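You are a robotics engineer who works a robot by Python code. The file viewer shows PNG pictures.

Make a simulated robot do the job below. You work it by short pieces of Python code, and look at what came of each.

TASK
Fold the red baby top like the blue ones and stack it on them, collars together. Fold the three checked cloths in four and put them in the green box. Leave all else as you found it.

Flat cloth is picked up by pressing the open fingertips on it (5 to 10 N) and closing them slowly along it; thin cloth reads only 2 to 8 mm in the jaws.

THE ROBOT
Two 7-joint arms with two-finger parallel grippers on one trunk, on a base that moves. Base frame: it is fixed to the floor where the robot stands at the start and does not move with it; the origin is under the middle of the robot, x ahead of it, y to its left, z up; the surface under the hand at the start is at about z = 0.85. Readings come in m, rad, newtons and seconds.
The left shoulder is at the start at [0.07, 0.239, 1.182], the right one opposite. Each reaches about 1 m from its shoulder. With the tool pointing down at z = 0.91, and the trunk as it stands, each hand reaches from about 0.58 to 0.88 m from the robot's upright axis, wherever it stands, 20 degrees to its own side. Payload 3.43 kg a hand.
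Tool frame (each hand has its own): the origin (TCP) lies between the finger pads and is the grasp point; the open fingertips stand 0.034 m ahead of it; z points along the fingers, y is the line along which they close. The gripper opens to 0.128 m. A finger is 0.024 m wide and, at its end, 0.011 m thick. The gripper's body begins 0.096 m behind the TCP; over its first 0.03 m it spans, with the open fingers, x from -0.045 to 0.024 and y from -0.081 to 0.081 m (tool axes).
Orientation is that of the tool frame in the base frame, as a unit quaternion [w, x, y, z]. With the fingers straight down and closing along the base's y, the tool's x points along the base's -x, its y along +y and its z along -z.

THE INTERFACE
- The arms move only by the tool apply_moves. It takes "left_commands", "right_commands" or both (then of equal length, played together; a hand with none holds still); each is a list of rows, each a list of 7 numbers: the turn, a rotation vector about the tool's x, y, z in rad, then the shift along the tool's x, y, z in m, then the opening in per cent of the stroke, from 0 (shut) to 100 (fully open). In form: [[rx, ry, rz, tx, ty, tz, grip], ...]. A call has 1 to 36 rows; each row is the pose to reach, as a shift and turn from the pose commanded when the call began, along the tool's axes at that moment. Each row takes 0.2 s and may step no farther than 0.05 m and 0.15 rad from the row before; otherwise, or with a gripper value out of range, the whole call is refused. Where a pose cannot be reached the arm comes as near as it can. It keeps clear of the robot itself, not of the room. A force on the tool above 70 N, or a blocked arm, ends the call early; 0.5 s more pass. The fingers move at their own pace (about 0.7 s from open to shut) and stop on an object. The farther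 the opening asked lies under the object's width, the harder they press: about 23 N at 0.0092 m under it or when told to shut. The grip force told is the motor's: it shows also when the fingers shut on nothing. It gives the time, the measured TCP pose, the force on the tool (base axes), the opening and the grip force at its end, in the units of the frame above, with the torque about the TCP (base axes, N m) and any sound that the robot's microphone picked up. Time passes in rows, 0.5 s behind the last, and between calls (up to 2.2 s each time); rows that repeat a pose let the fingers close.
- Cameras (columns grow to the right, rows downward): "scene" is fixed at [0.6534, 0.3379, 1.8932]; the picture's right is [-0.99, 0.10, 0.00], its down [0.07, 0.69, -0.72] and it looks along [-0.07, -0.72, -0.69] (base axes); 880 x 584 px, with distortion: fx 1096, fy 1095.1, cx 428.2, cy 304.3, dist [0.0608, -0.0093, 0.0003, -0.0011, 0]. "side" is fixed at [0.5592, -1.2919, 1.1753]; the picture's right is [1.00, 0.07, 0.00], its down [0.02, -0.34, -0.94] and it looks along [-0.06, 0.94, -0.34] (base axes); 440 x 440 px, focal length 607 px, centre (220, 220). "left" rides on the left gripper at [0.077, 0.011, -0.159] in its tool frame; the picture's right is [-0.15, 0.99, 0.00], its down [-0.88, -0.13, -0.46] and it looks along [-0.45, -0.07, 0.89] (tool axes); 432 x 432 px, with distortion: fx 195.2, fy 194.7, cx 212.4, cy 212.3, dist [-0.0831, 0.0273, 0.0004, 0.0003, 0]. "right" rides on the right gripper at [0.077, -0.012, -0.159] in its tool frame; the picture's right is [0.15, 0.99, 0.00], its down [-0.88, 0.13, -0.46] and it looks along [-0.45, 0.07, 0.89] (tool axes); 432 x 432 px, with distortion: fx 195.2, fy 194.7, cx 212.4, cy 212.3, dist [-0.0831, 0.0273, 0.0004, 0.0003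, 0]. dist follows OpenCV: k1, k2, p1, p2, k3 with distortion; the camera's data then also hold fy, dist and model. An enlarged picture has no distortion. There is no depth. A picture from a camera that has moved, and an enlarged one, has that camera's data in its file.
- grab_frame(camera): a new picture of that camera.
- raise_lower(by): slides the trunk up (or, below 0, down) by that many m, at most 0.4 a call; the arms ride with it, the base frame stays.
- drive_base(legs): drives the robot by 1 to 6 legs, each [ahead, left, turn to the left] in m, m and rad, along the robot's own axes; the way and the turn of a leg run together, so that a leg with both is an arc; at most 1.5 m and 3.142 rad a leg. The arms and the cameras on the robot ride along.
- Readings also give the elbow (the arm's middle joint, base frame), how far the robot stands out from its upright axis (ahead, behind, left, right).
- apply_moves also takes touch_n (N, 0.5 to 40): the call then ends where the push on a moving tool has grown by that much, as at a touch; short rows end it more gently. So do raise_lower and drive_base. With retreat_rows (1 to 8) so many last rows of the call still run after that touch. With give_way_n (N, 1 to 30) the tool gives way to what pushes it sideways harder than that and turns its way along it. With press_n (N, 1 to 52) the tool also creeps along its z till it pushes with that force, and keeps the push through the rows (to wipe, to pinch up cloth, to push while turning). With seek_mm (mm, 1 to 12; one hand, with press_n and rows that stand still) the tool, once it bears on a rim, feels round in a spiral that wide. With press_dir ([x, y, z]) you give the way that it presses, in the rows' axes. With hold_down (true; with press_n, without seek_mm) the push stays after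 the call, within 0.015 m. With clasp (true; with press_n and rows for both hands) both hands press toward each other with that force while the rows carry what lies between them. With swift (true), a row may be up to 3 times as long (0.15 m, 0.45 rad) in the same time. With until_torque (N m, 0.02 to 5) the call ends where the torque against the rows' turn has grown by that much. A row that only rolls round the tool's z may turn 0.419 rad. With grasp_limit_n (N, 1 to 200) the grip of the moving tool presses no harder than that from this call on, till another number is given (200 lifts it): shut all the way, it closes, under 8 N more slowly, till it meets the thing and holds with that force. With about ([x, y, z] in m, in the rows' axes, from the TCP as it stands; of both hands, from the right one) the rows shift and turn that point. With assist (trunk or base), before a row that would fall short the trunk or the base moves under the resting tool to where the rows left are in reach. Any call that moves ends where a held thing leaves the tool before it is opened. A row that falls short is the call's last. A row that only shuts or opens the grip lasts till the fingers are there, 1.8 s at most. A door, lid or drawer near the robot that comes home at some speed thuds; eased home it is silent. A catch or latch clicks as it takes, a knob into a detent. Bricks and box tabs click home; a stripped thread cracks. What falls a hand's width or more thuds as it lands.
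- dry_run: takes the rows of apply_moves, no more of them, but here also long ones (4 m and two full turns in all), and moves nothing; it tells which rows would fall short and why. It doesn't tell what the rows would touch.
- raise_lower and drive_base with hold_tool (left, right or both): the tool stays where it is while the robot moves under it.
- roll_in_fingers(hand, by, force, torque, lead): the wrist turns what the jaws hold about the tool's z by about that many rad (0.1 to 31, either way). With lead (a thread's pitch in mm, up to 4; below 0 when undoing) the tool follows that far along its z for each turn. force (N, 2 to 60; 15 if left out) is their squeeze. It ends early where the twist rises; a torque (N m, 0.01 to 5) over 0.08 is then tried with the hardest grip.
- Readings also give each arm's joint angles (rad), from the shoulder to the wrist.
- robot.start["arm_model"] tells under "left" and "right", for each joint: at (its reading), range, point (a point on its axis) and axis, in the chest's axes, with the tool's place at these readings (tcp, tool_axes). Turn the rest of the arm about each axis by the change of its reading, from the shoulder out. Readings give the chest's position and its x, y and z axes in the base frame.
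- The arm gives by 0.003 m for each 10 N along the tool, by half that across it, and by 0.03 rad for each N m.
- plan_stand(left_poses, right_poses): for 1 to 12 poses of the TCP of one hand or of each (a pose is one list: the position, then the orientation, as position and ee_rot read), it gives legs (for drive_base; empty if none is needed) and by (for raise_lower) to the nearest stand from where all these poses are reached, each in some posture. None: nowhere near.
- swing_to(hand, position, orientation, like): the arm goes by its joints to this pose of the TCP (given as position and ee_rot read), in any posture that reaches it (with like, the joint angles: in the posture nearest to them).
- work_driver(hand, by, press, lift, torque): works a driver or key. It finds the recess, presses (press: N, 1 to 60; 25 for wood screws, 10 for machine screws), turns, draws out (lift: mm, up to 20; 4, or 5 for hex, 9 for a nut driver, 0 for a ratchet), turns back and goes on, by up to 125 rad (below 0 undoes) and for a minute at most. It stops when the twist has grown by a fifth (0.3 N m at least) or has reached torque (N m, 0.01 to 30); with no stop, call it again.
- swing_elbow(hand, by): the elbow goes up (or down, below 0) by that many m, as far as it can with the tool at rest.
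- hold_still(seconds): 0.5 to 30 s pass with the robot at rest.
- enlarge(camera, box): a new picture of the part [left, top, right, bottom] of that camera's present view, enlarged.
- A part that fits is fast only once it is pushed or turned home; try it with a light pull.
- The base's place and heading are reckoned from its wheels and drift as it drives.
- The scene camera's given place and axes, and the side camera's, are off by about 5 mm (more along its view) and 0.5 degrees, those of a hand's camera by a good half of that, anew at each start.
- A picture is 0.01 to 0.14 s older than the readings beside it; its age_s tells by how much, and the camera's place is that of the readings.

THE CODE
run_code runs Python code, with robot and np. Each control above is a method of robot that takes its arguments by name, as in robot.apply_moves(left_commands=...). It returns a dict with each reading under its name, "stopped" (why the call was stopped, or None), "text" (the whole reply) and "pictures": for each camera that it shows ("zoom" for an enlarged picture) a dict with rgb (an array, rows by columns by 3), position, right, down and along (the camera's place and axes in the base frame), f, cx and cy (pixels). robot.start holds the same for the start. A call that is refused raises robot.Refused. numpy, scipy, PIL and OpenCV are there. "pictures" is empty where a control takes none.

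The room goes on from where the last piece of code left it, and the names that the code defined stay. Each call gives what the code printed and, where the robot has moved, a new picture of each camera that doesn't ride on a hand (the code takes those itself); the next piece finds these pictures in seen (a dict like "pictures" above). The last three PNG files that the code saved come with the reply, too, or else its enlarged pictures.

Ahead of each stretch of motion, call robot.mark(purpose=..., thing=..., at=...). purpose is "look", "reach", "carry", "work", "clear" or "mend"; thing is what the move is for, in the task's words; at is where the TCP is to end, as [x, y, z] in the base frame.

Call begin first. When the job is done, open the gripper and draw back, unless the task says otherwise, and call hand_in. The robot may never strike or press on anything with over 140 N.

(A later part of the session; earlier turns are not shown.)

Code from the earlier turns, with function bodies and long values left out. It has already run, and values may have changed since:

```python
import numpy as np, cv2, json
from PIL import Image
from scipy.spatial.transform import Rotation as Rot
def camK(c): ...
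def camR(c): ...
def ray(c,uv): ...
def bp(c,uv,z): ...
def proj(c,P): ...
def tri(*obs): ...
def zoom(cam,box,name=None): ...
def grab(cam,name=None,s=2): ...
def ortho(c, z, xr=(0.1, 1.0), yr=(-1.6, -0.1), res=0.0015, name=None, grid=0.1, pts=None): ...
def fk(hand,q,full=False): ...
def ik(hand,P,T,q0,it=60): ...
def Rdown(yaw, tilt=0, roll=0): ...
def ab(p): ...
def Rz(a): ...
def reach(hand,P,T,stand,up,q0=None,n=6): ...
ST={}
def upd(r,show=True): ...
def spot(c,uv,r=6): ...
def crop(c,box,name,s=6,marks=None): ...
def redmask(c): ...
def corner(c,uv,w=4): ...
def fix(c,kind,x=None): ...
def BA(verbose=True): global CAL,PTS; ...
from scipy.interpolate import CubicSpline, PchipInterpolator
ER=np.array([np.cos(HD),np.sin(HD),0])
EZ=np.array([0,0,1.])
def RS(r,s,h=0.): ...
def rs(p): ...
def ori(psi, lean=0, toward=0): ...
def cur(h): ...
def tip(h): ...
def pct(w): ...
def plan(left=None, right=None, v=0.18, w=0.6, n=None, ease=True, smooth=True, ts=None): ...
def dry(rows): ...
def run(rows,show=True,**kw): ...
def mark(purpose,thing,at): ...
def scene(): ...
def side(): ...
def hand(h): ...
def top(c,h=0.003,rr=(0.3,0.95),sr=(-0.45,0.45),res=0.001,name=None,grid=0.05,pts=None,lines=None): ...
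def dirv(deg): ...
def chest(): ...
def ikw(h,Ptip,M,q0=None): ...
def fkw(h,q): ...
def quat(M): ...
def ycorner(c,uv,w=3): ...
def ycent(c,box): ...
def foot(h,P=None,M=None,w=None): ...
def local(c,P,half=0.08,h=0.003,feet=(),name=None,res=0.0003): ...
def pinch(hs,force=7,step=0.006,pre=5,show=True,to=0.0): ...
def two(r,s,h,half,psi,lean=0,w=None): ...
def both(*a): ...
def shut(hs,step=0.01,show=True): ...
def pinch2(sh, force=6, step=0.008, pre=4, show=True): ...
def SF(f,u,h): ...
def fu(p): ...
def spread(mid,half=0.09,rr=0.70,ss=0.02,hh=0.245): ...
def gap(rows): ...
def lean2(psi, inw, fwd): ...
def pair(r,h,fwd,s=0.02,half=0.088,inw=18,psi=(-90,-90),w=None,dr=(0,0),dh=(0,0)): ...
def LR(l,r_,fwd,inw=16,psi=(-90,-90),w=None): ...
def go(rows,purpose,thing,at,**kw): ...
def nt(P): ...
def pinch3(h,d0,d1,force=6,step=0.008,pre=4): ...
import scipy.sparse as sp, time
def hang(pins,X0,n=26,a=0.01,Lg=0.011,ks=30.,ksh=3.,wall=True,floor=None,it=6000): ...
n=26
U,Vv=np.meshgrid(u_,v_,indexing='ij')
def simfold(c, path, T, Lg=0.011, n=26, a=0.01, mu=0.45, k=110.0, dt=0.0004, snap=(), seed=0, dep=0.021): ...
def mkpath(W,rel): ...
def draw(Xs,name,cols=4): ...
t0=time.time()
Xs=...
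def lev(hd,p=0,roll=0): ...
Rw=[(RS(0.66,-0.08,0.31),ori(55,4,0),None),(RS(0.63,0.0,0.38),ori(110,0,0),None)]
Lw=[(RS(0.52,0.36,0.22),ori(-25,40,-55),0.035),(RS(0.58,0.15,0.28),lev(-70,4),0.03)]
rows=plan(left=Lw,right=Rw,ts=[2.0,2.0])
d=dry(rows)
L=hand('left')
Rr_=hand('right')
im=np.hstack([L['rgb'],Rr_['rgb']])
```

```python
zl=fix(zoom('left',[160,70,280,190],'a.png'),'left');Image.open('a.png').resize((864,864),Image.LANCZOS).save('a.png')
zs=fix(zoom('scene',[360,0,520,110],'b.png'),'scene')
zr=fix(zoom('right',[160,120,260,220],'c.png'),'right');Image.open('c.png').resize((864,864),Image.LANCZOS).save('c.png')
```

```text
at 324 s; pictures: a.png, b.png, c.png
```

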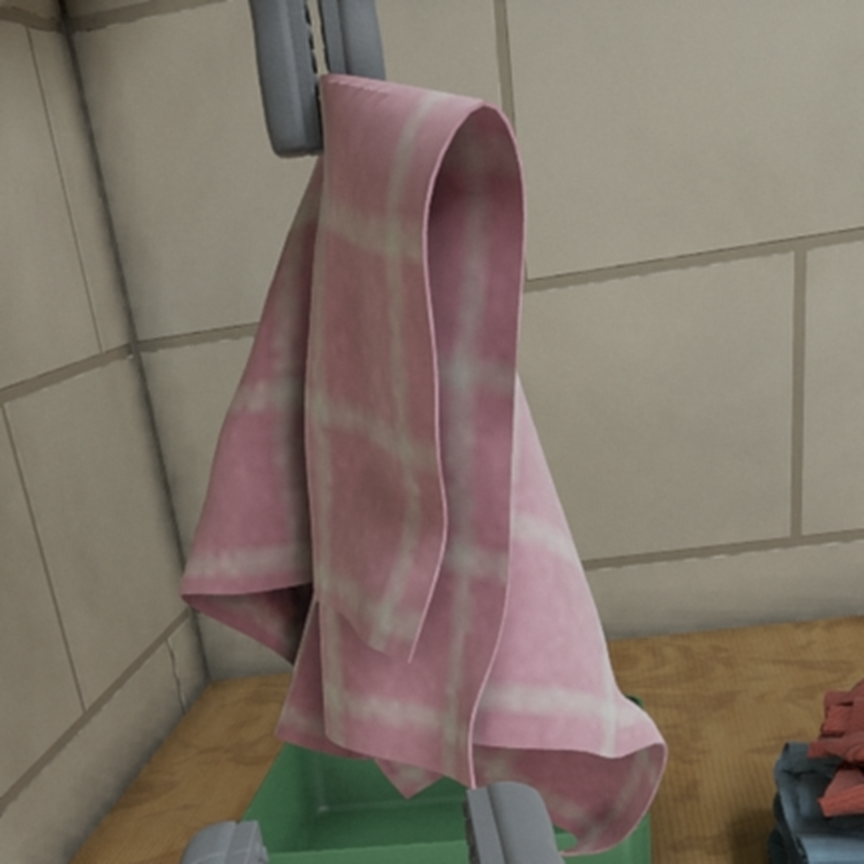

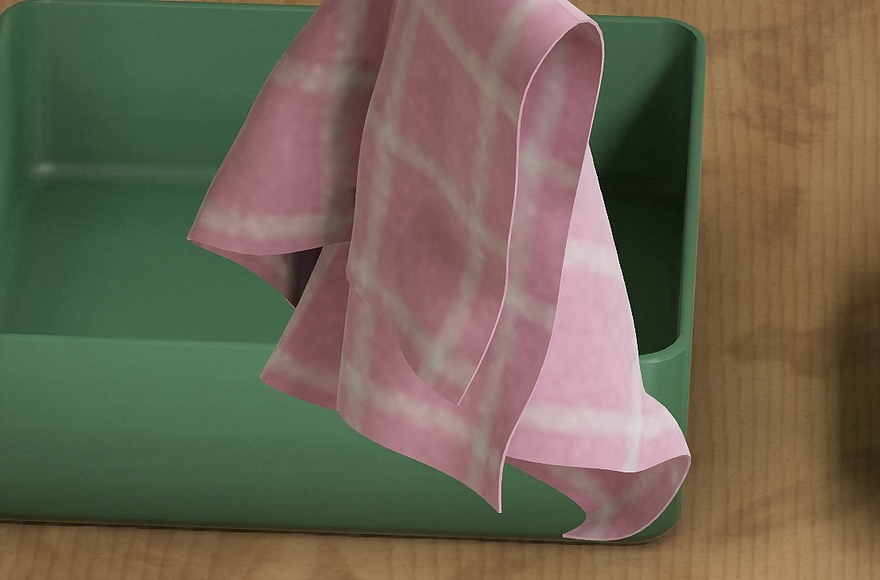

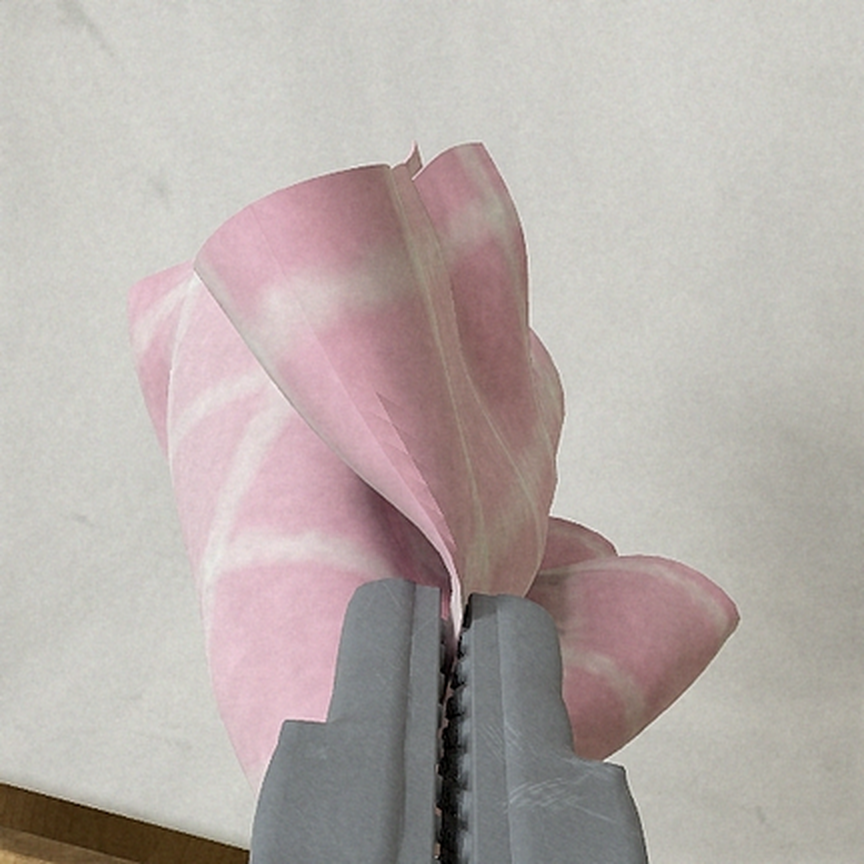

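```python
for nm,a,b in [('C',(473,786),(501,513)),('D',(410,661),(459,405)),('Cbend',(327,737),(338,411)),('Ccross',(456,716),(490,436)),('Cmid',(460,560),(516,303)),('M',(487,104),(588,22))]:
    X,e=tri((zl,np.array(a)/2),(zs,b));print(nm,rs(X),e,(proj(zr,X)*2).round())
X,e=tri((zl,np.array((410,661))/2),(zs,(459,405)),(zr,np.array((415,143))/2));print('D3',rs(X),e)
```

```text
C [0.5961 0.0503 0.254 ] [0.0001, 0.0001] [415.  83.]
D [0.6065 0.0525 0.2842] [0.0001, 0.0001] [474. 115.]
Cbend [0.6475 0.0133 0.2523] [0.0003, 0.0003] [559. 401.]
Ccross [0.6031 0.0351 0.2654] [0.0002, 0.0002] [409. 189.]
Cmid [0.5992 0.0295 0.2998] [0.0008, 0.0008] [365. 236.]
M [0.5812 0.0393 0.3821] [0.001, 0.001] [226. 183.]
D3 [0.6055 0.0459 0.2816] [0.0033, 0.0028, 0.0058]
at 324 s; pictures: none, as the robot has not moved
```

```python
Cc=RS(0.597,0.047,0.2605);dv=dirv(-58)
Lw=[(Cc-0.045*dv+0.001*EZ,lev(-59,0),0.032),(Cc+0.029*dv,lev(-58,0),0.032)]
rows=plan(left=Lw,ts=[0.9,1.0]);r=go(rows,'reach','pink checked cloth',Lw[-1][0])
L=hand('left');u=proj(L,tip('left'))
zl=fix(zoom('left',[u[0]-50,u[1]-60,u[0]+50,u[1]+40],'a.png'),'left')
zs=fix(zoom('scene',[380,20,520,130],'b.png'),'scene')
zr=fix(zoom('right',[160,100,260,200],'c.png'),'right')
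```

```text
rows 11 | every row is in reach
t 327.0 stop:None
  left [ 0.5126 -0.8685  1.109 ] F [-3.2 -0.2  4.7] w 0.0304 gf 0.1 q [ 0.87  0.87 -1.18  2.14  0.07 -0.17 -2.1 ]
  right [ 0.5272 -0.9275  1.2627] F [-0.8 -0.2 -0.9] w 0.0020 gf 9.9 q [ 1.9   0.2  -1.49  1.35 -1.28  1.78 -0.73]
  tip left [0.6132 0.0218 0.2606]
at 327 s; pictures: scene, side, a.png, b.png, c.png
```

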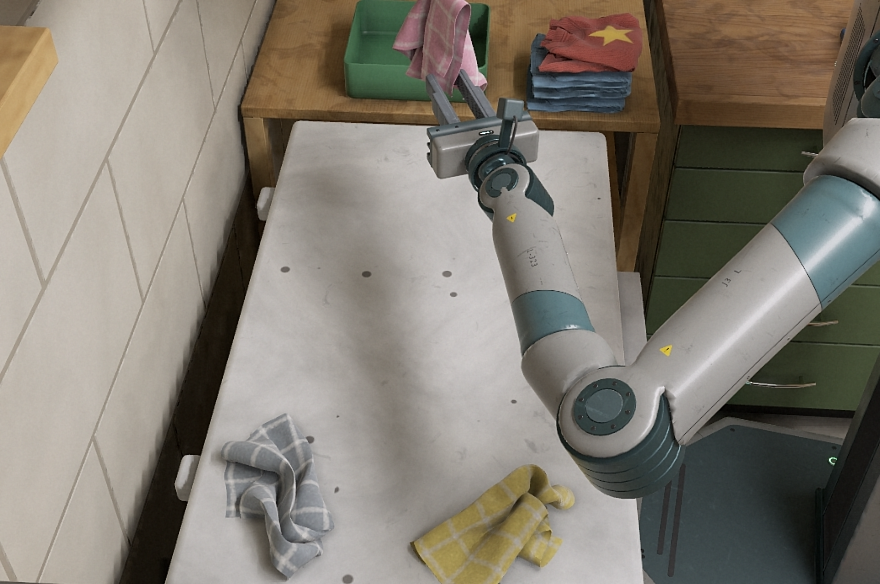

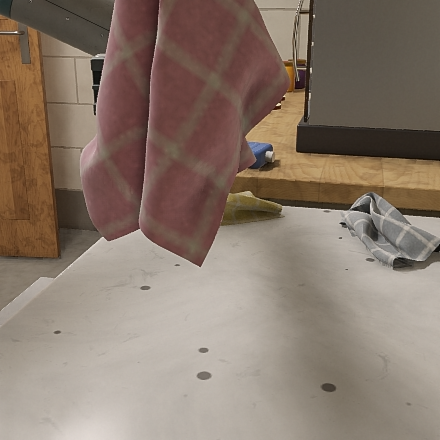

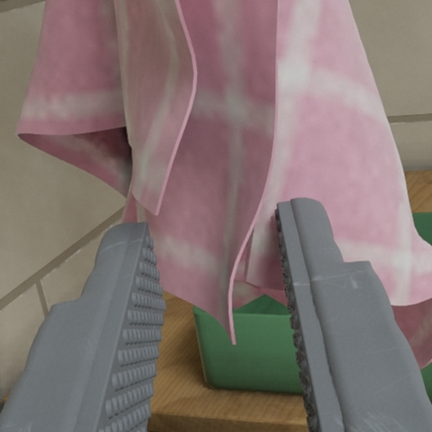

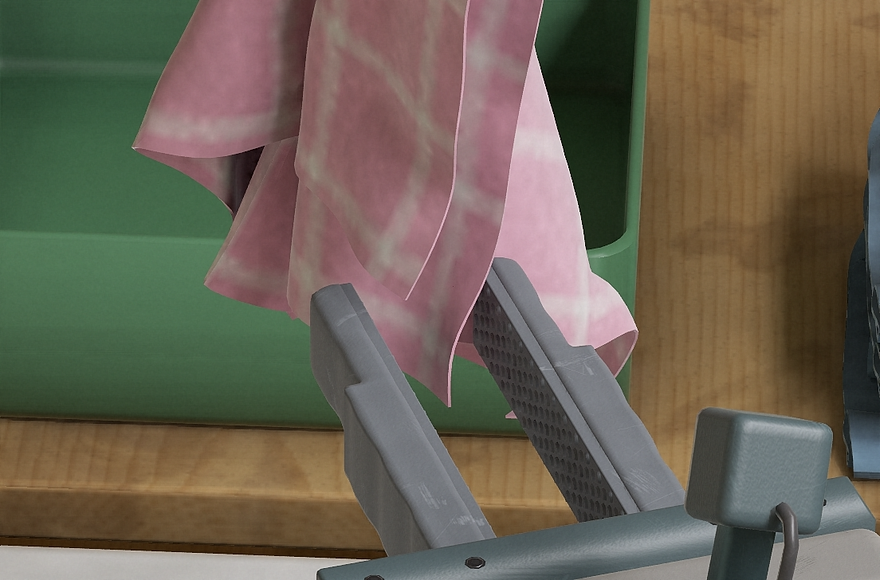

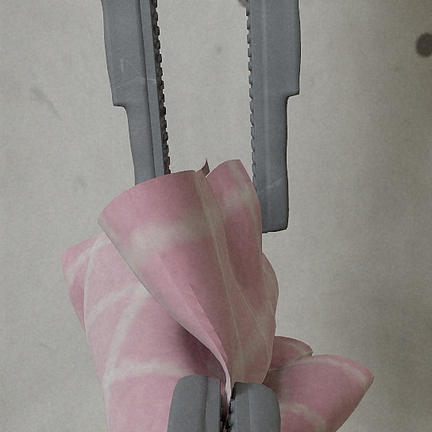

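```python
t=tip('left')
rows=plan(left=[(t-0.002*EZ+0.002*dv,None,0.0),(t-0.002*EZ+0.002*dv,None,0.0)],ts=[0.6,0.4],ease=False);r=run(rows)
if ST['left_gripper_width']>0.001:
    Rw=[(RS(0.629,-0.002,0.382),ori(110,0,0),0.022),(RS(0.61,-0.08,0.40),ori(95,22,85),0.035),(RS(0.55,-0.12,0.30),ori(75,60,72),0.04),(RS(0.53,-0.09,0.245),lev(70,6),0.04)]
    Lw=[(tip('left'),lev(-58,0),0),(RS(0.605,0.05,0.30),lev(-84,6),0),(RS(0.60,0.12,0.40),lev(-95,35),0),(RS(0.60,0.15,0.44),lev(-105,52),0)]
    rows=plan(left=Lw,right=Rw,ts=[0.5,1.2,1.5,1.2]);d=dry(rows)
```

```text
t 333.4 stop:None
  left [ 0.513  -0.8705  1.1073] F [-2.9  1.3  4.6] w 0.0020 gf 3.1 q [ 0.88  0.87 -1.18  2.14  0.06 -0.17 -2.1 ]
  right [ 0.5273 -0.9278  1.2624] F [-0.9 -0.5 -0.8] w 0.0020 gf 9.9 q [ 1.9   0.2  -1.49  1.35 -1.28  1.78 -0.73]
  tip left [0.6142 0.02   0.2588]
rows 24 | every row is in reach
at 333 s; pictures: scene, side
```

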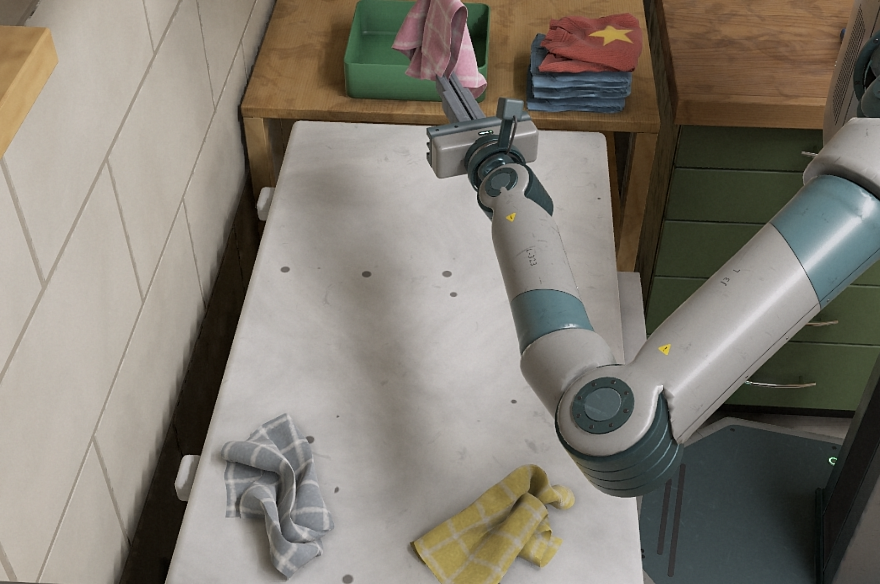

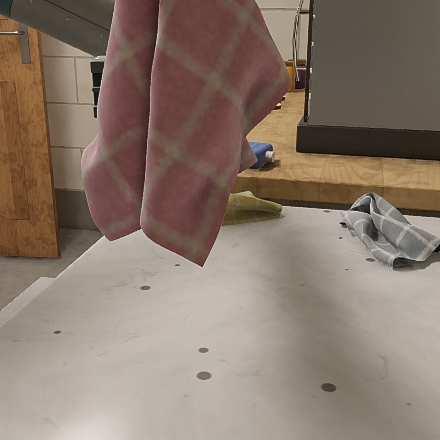

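```python
Rw=[(RS(0.635,-0.035,0.355),ori(108,10,100),0.0),(RS(0.632,-0.045,0.355),ori(106,14,100),0.024),(RS(0.60,-0.11,0.35),ori(92,35,85),0.035),(RS(0.55,-0.12,0.28),ori(75,68,72),0.04),(RS(0.53,-0.09,0.245),lev(70,6),0.04)]
Lw=[(RS(0.61,0.035,0.29),lev(-76,3),0),(RS(0.607,0.045,0.31),lev(-84,8),0),(RS(0.602,0.09,0.37),lev(-90,24),0),(RS(0.60,0.135,0.425),lev(-99,43),0),(RS(0.60,0.15,0.44),lev(-105,52),0)]
rows=plan(left=Lw,right=Rw,ts=[0.8,0.5,0.9,1.1,0.8]);r=go(rows,'mend','pink checked cloth',Lw[-1][0])
print('elbows',rs(np.array(ST['left_elbow'])),rs(np.array(ST['right_elbow'])))
L=hand('left');Rr_=hand('right');sc=scene();sd=side()
im=np.hstack([L['rgb'],Rr_['rgb']]);Image.fromarray(im).resize((1728,864),Image.LANCZOS).save('b.png')
```

```text
rows 22 | every row is in reach
t 339.1 stop:None
  left [ 0.5612 -0.7589  1.3149] F [-2.  -0.5  2.3] w 0.0020 gf 2.9 q [ 2.28  0.68 -2.15  1.47 -0.4   1.32 -1.29]
  right [ 0.383  -1.0061  1.0973] F [-0.8 -3.8  1.9] w 0.0406 gf 0.0 q [ 0.72  1.1  -1.01  2.21 -0.94  0.26 -1.06]
  tip left [0.5996 0.1499 0.4396]
  tip right [ 0.5301 -0.0903  0.2453]
elbows [0.3462 0.4862 0.6455] [ 0.228  -0.61    0.2785]
at 340 s; pictures: scene, side, b.png
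```

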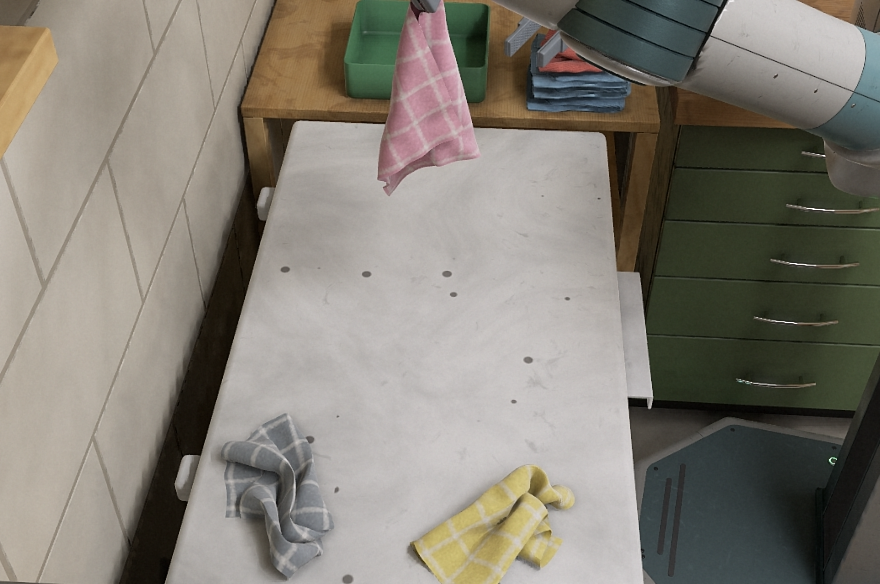

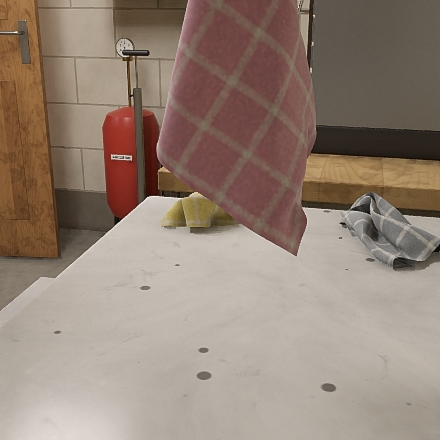

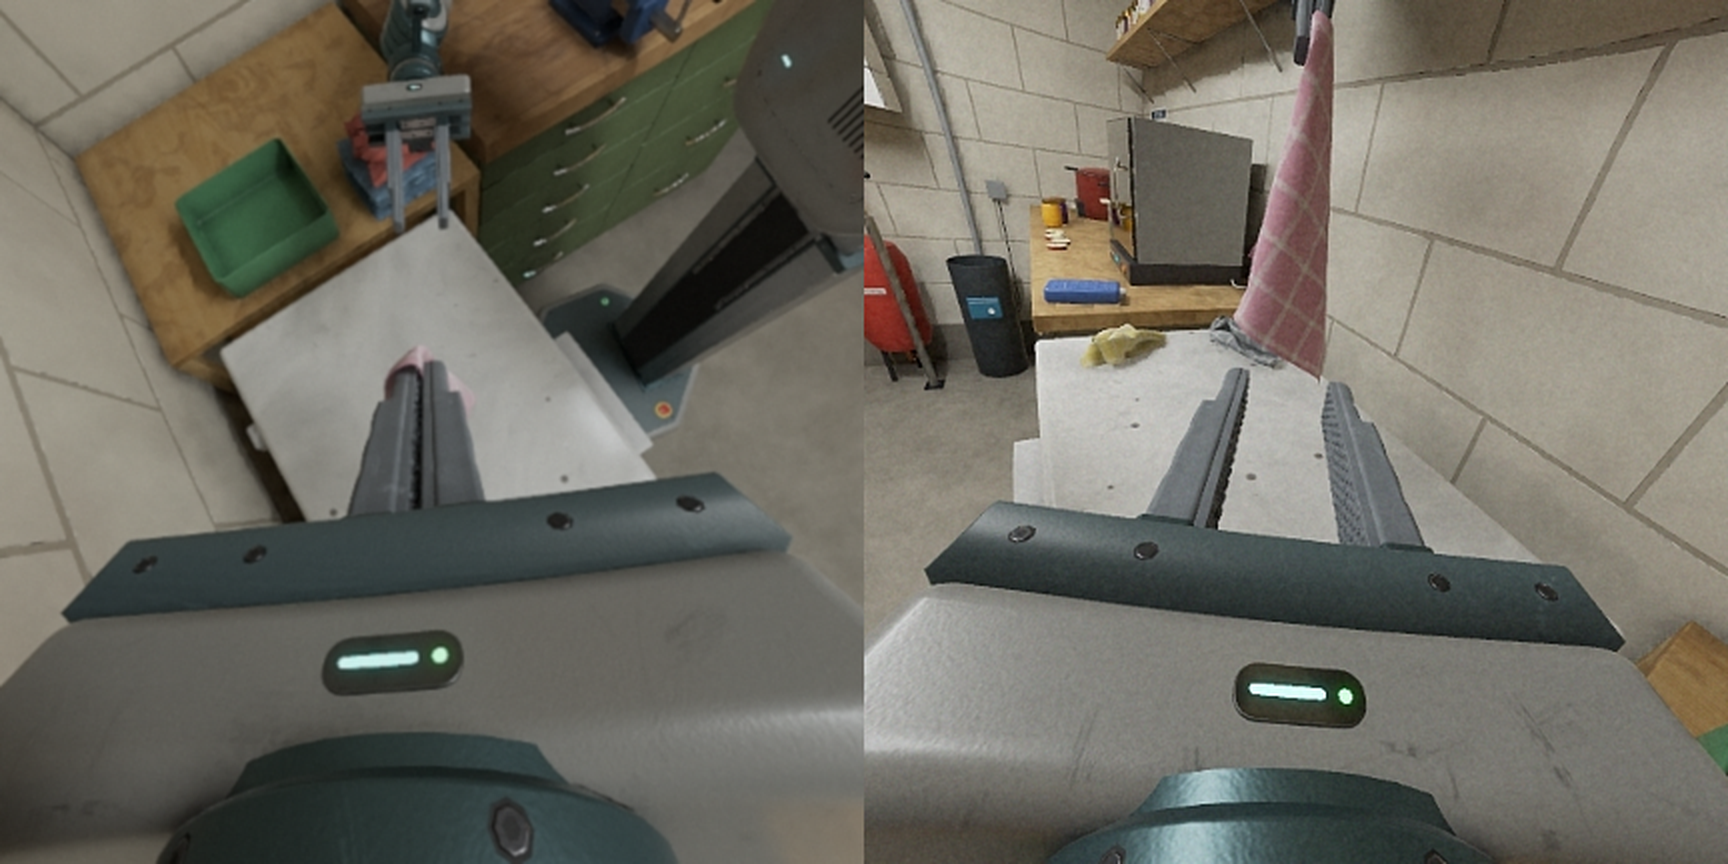

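```python
zs=fix(zoom('scene',[300,0,560,205],'a.png'),'scene')
zd=fix(zoom('side',[110,0,380,270],'b.png'),'side');Image.open('b.png').resize((880,880),Image.LANCZOS).save('b.png')
zl=fix(zoom('left',[175,160,255,240],'c.png'),'left')
```

```text
at 341 s; pictures: a.png, b.png, c.png
```

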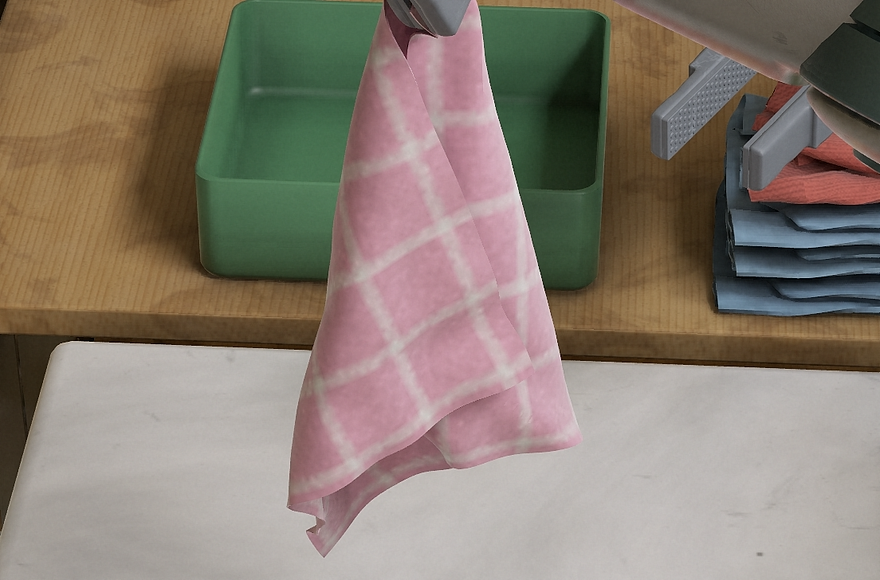

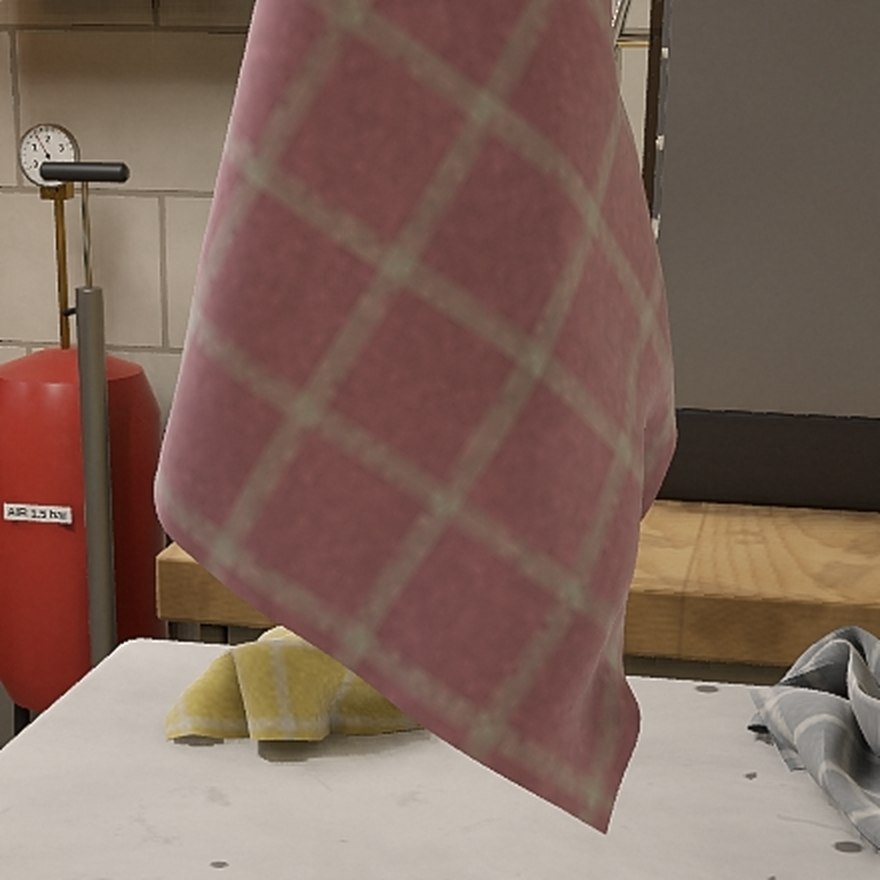

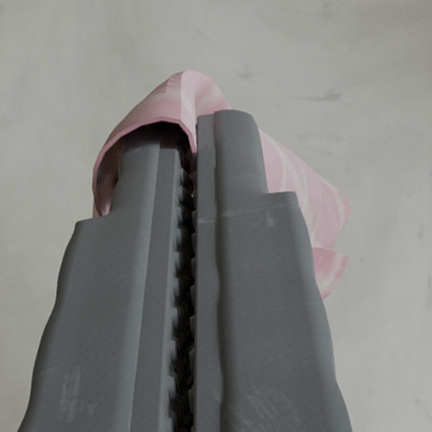

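```python
X,e=tri((zs,(528,380)),(zl,(347,258)));print('D',rs(X),e,proj(Rr_,X)*2,proj(zd,X))
X,e=tri((zs,(325,557)),(zd,np.array((607,833))/2));print('bottom',rs(X),e)
X,e=tri((zs,(581,440)),(zd,np.array((157,500))/2));print('near lobe',rs(X),e,proj(zl,X))
X,e=tri((zs,(288,505)),(zd,np.array((676,440))/2));print('far lobe',rs(X),e)
print(rs(tip('left')))
zr=fix(zoom('right',[150,90,260,200],'c.png'),'right')
```

```text
D [0.5588 0.1461 0.2674] [0.0014, 0.0014] [378.4416 256.9591] [132.7928 117.0796]
bottom [0.663  0.12   0.1296] [0.0003, 0.0003]
near lobe [0.5465 0.1035 0.2069] [0.0019, 0.0019] [326.1249 187.6716]
far lobe [0.6566 0.191  0.2136] [0.0, 0.0]
[0.5996 0.1499 0.4396]
at 341 s; pictures: c.png
```

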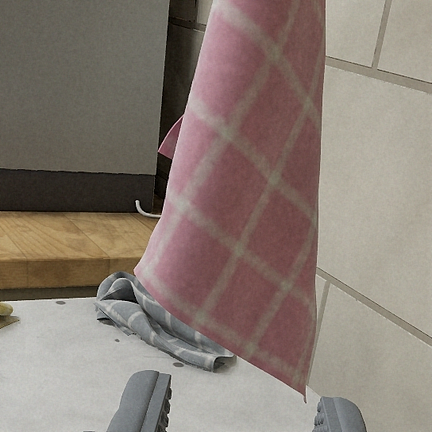

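```python
Lw=[(RS(0.585,0.11,0.43),lev(-60,52),0)]
Rw=[(RS(0.535,0.005,0.258),lev(68,0),0.03)]
rows=plan(left=Lw,right=Rw,ts=[1.9]);r=go(rows,'reach','pink checked cloth',RS(0.568,0.10,0.257))
L=hand('left');Rr_=hand('right');sc=scene();sd=side()
P=RS(0.56,0.08,0.26)
u=proj(sc,P);zs=fix(zoom('scene',[u[0]-90,max(0,u[1]-70),u[0]+70,u[1]+70],'a.png'),'scene')
u=proj(Rr_,P);zr=fix(zoom('right',[u[0]-55,u[1]-55,u[0]+55,u[1]+55],'b.png'),'right')
u=proj(sd,P);zd=fix(zoom('side',[max(0,u[0]-70),max(0,u[1]-90),u[0]+130,u[1]+110],'c.png'),'side')
```

```text
rows 11 | every row is in reach
t 343.5 stop:None
  left [ 0.5186 -0.7883  1.3058] F [-1.   0.6  2.1] w 0.0020 gf 3.1 q [ 2.49  0.76 -2.2   1.98 -0.88  0.76 -0.14]
  right [ 0.4185 -0.9169  1.1055] F [-1.3 -3.7  1.9] w 0.0304 gf 0.0 q [ 1.13  0.92 -1.57  2.24 -1.04 -0.19 -0.95]
  tip left [0.5846 0.1101 0.4305]
  tip right [0.5352 0.0054 0.257 ]
at 344 s; pictures: scene, side, a.png, b.png, c.png
```

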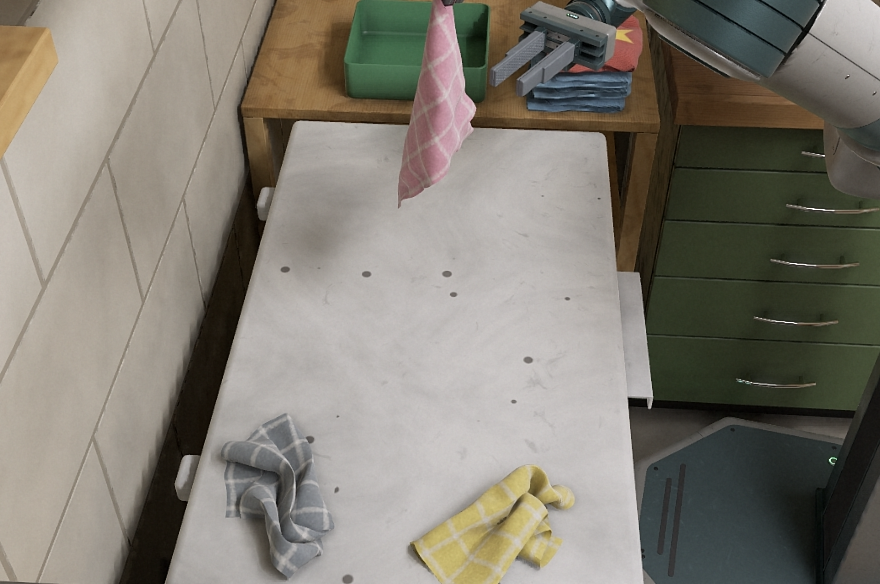

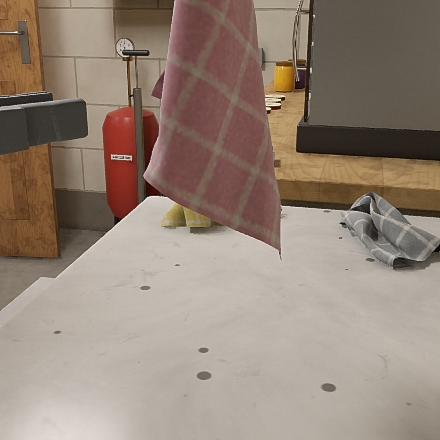

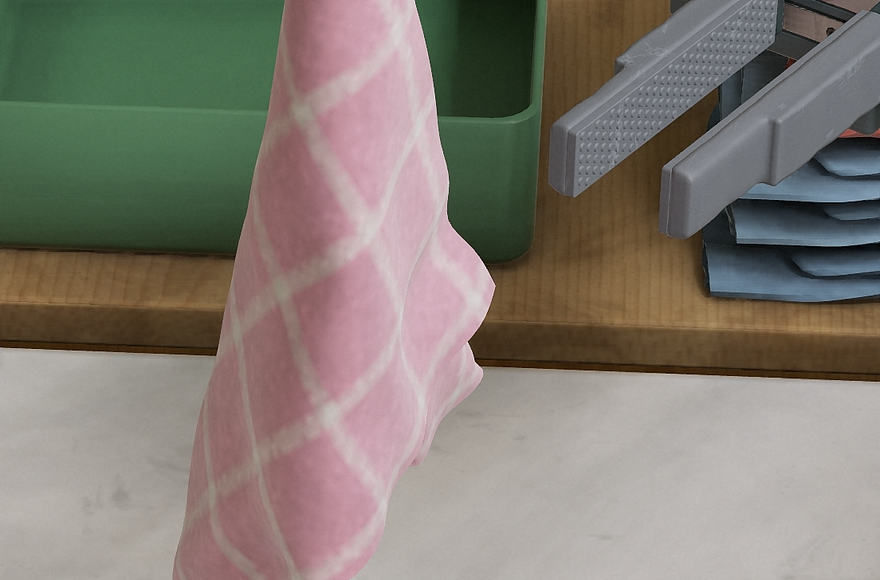

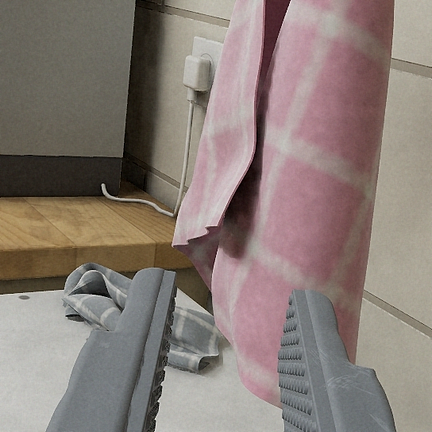

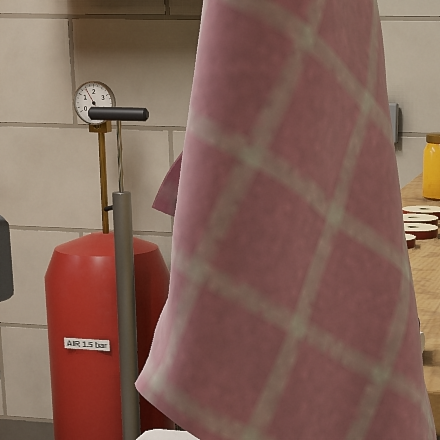

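```python
X,e=tri((zs,(495,287)),(zr,(219,228)),(zd,(152,206)));print('D',rs(X),e);D_=X
for nm,a,b in [('edge kink',(448,218),(256,146)),('cross',(474,289),(217,214)),('low kink',(467,341),(173,246)),('cross2',(447,197),(252,127))]:
    X,e=tri((zs,a),(zr,b));print(nm,rs(X),e)
X,e=tri((zr,(243,380)),(zd,(135,385)),(zs,(483,373)));print('lobe',rs(X),e)
X,e=tri((zr,(258,255)),(zd,(185,262)));print('inner cross',rs(X),e)
X,e=tri((zr,(282,146)),(zd,(190,125)));print('inner cross2',rs(X),e)
zr2=fix(zoom('right',[170,140,240,210],'b.png'),'right');Image.open('b.png').resize((864,864),Image.LANCZOS).save('b.png')
```

```text
D [0.559  0.0756 0.2587] [0.0017, 0.0002, 0.0017]
edge kink [0.5714 0.0828 0.287 ] [0.0004, 0.0004]
cross [0.5615 0.0828 0.2621] [0.0012, 0.0012]
low kink [0.5555 0.0947 0.2478] [0.0071, 0.0071]
cross2 [0.5706 0.0842 0.2941] [0.001, 0.001]
lobe [0.5668 0.0486 0.207 ] [0.0022, 0.003, 0.0015]
inner cross [0.5753 0.073  0.2451] [0.0041, 0.0041]
inner cross2 [0.5776 0.0738 0.2875] [0.0022, 0.0022]
at 344 s; pictures: b.png
```

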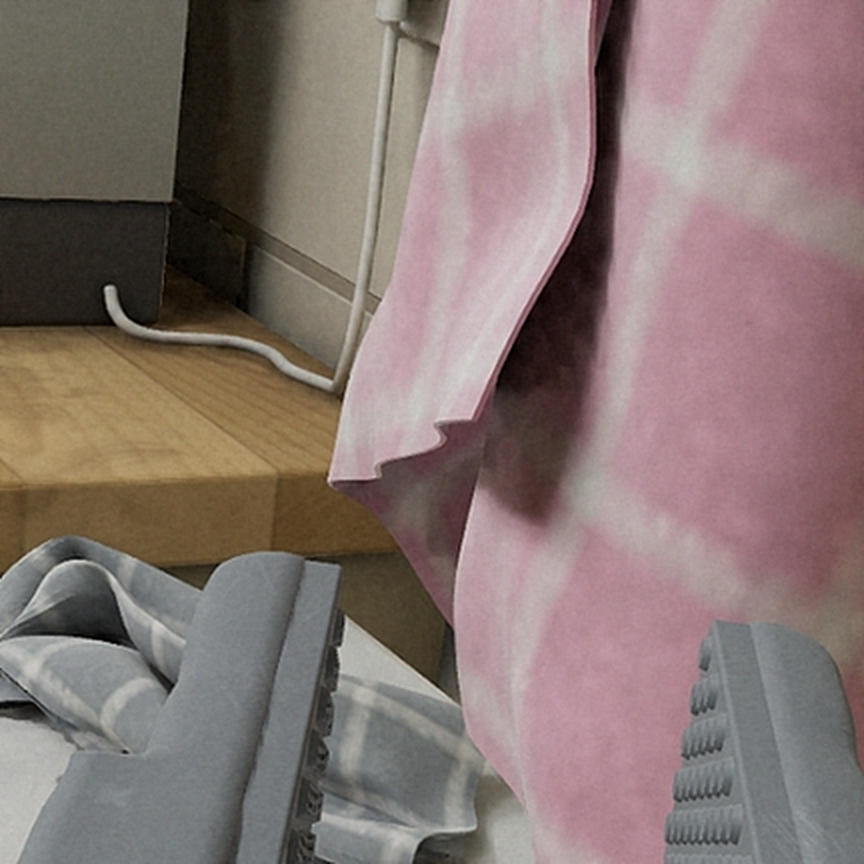

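```python
Rw=[(RS(0.552,0.05,0.256),lev(88,0),0.026),(RS(0.5535,0.099,0.256),lev(90,0),0.026)]
rows=plan(right=Rw,ts=[1.1,0.9]);r=go(rows,'reach','pink checked cloth',Rw[-1][0])
Rr_=hand('right');u=proj(Rr_,tip('right'))
zr=fix(zoom('right',[u[0]-45,u[1]-55,u[0]+45,u[1]+35],'a.png'),'right')
u=proj(scene(),tip('right'));zs=fix(zoom('scene',[u[0]-70,max(0,u[1]-60),u[0]+70,u[1]+45],'b.png'),'scene')
```

```text
rows 12 | every row is in reach
t 347.1 stop:None
  left [ 0.5186 -0.7876  1.3054] F [-0.9  1.1  1.6] w 0.0020 gf 2.5 q [ 2.49  0.76 -2.21  1.98 -0.88  0.75 -0.14]
  right [ 0.4783 -0.8424  1.1049] F [-2.  -3.8  3.5] w 0.0277 gf 0.0 q [ 0.83  0.56 -0.99  1.87 -1.01  0.58 -1.06]
  tip right [0.5545 0.0979 0.2564]
at 347 s; pictures: scene, side, a.png, b.png
```

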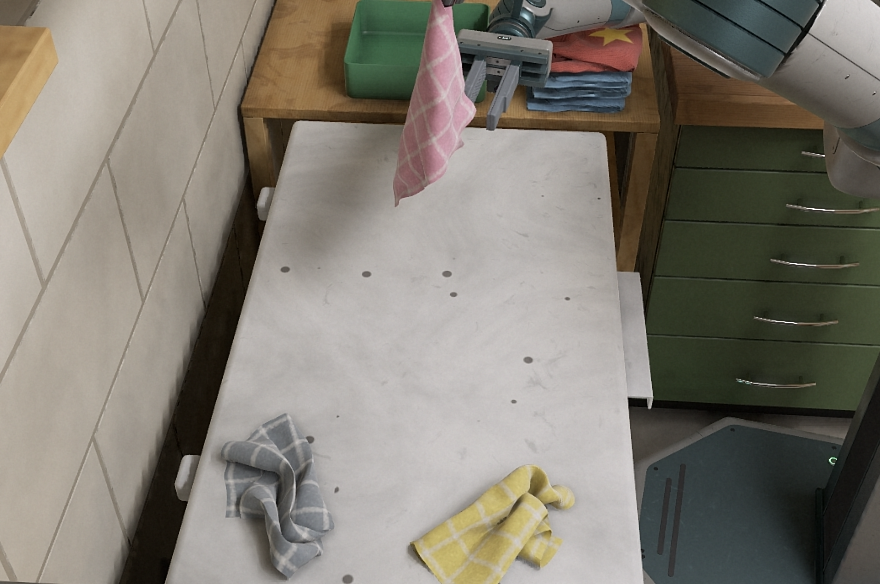

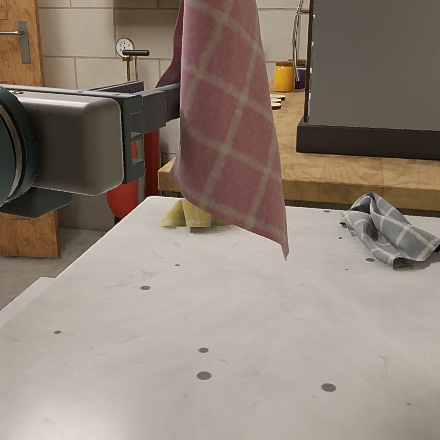

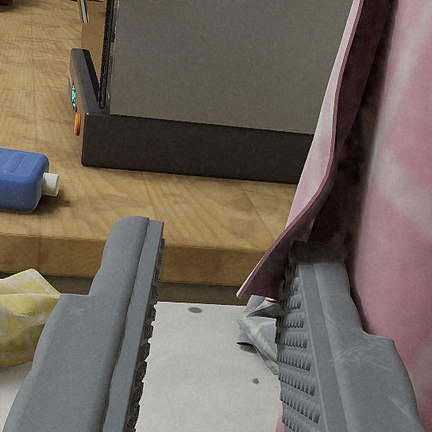

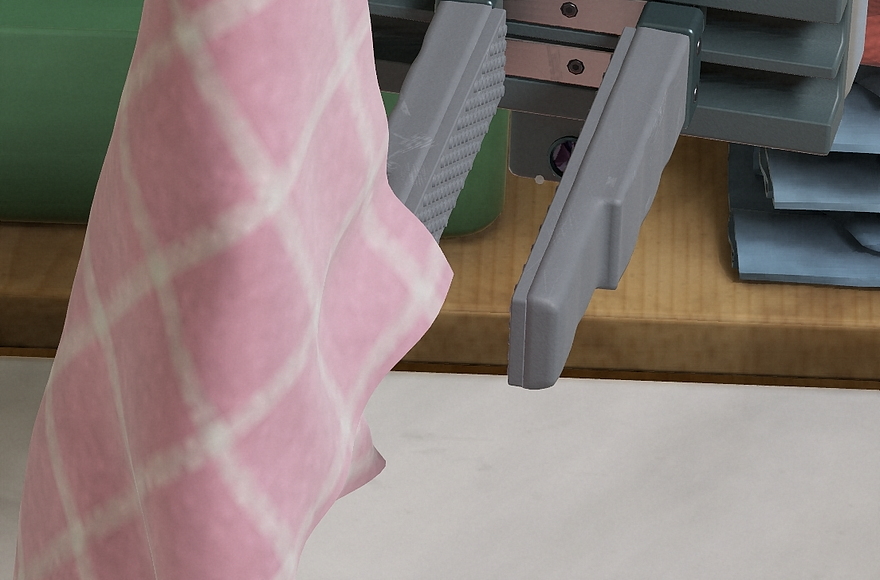

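```python
X,e=tri((zs,(453,274)),(zr,(238,296)));p,M=cur('right');q=(X-tip('right'))@M;print(rs(X),e,q.round(4))
adv=float(np.clip(0.022+q[2],0,0.008));t=tip('right')
rows=plan(right=[(t+adv*M[:,2]+0.001*ER,None,0.022),(t+adv*M[:,2]+0.008*ER,None,0.0),(t+adv*M[:,2]+0.008*ER,None,0.0)],ts=[0.3,0.4,0.3],ease=False);r=run(rows)
Rr_=hand('right');u=proj(Rr_,tip('right'))
zr=fix(zoom('right',[u[0]-45,u[1]-55,u[0]+45,u[1]+35],'a.png'),'right')
u=proj(scene(),tip('right'));zs=fix(zoom('scene',[u[0]-70,max(0,u[1]-60),u[0]+70,u[1]+45],'b.png'),'scene')
```

```text
[0.5574 0.0768 0.2588] [0.0005, 0.0005] [ 0.0025  0.003  -0.0211]
t 348.5 stop:None
  left [ 0.5187 -0.7876  1.3053] F [-0.8  1.1  1.6] w 0.0020 gf 3.0 q [ 2.49  0.76 -2.21  1.98 -0.88  0.75 -0.14]
  right [ 0.4859 -0.8439  1.1047] F [-2.3 -4.3  3.3] w 0.0016 gf 23.5 q [ 0.83  0.54 -0.98  1.83 -0.99  0.61 -1.08]
  tip right [0.5619 0.099  0.2561]
at 349 s; pictures: scene, side, a.png, b.png
```

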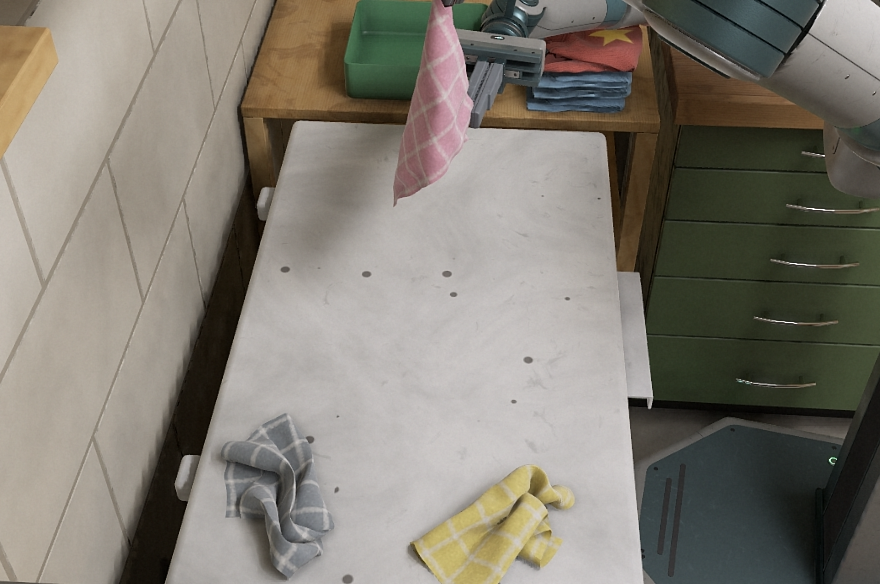

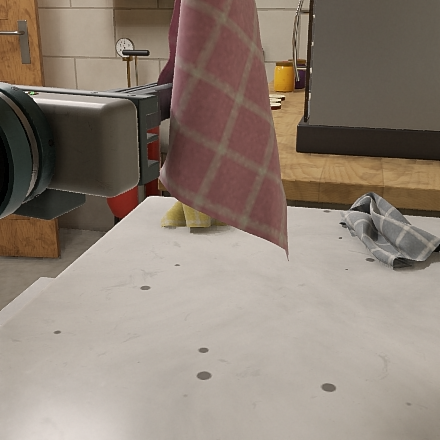

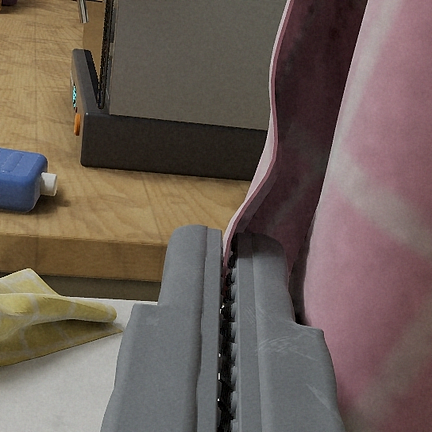

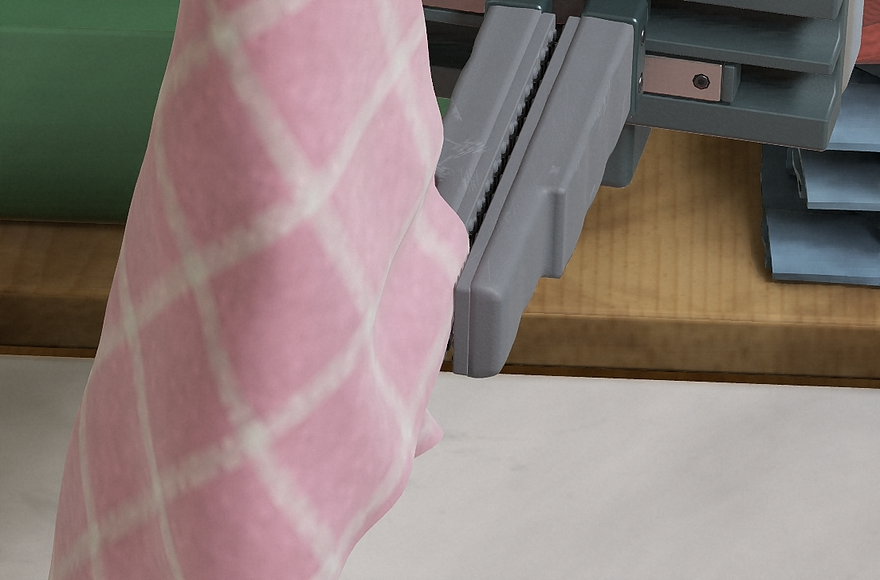

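```python
Rw=[(RS(0.565,0.03,0.31),lev(90,35),0),(RS(0.58,0.0,0.385),lean2(90,14,8),0),(RS(0.59,0.0,0.405),lean2(90,-4,16),0),(RS(0.60,0.0,0.41),lean2(90,-14,20),0)]
Lw=[(RS(0.59,0.15,0.39),lev(-72,40),0),(RS(0.585,0.13,0.30),lev(-80,20),0),(RS(0.584,0.135,0.285),lev(-82,15),0.022),(RS(0.572,0.22,0.235),lev(-84,5),0.03)]
rows=plan(left=Lw,right=Rw,ts=[1.2,1.3,0.7,1.0]);r=go(rows,'mend','pink checked cloth',Rw[-1][0])
print('elbows',rs(np.array(ST['left_elbow'])),rs(np.array(ST['right_elbow'])))
L=hand('left');Rr_=hand('right');sc=scene();sd=side()
zs=fix(zoom('scene',[320,0,560,190],'a.png'),'scene')
zl=fix(zoom('left',[120,20,320,220],'b.png'),'left')
zr=fix(zoom('right',[150,130,280,260],'c.png'),'right')
```

```text
rows 23 | every row is in reach
t 354.5 stop:None
  left [ 0.5537 -0.6685  1.0859] F [-3.2 -0.5  4.8] w 0.0285 gf 0.0 q [ 1.18  1.19 -1.5   1.71 -0.09  0.92 -1.86]
  right [ 0.4914 -0.9055  1.2896] F [ 0.5 -0.3 -1.6] w 0.0016 gf 23.6 q [ 2.11  0.14 -1.64  1.64 -1.42  1.75 -0.12]
  tip left [0.5715 0.2193 0.2345]
  tip right [0.5992 0.0006 0.4102]
elbows [0.2449 0.6234 0.3585] [ 0.4382 -0.2701  0.6485]
at 356 s; pictures: scene, side, a.png, b.png, c.png
```

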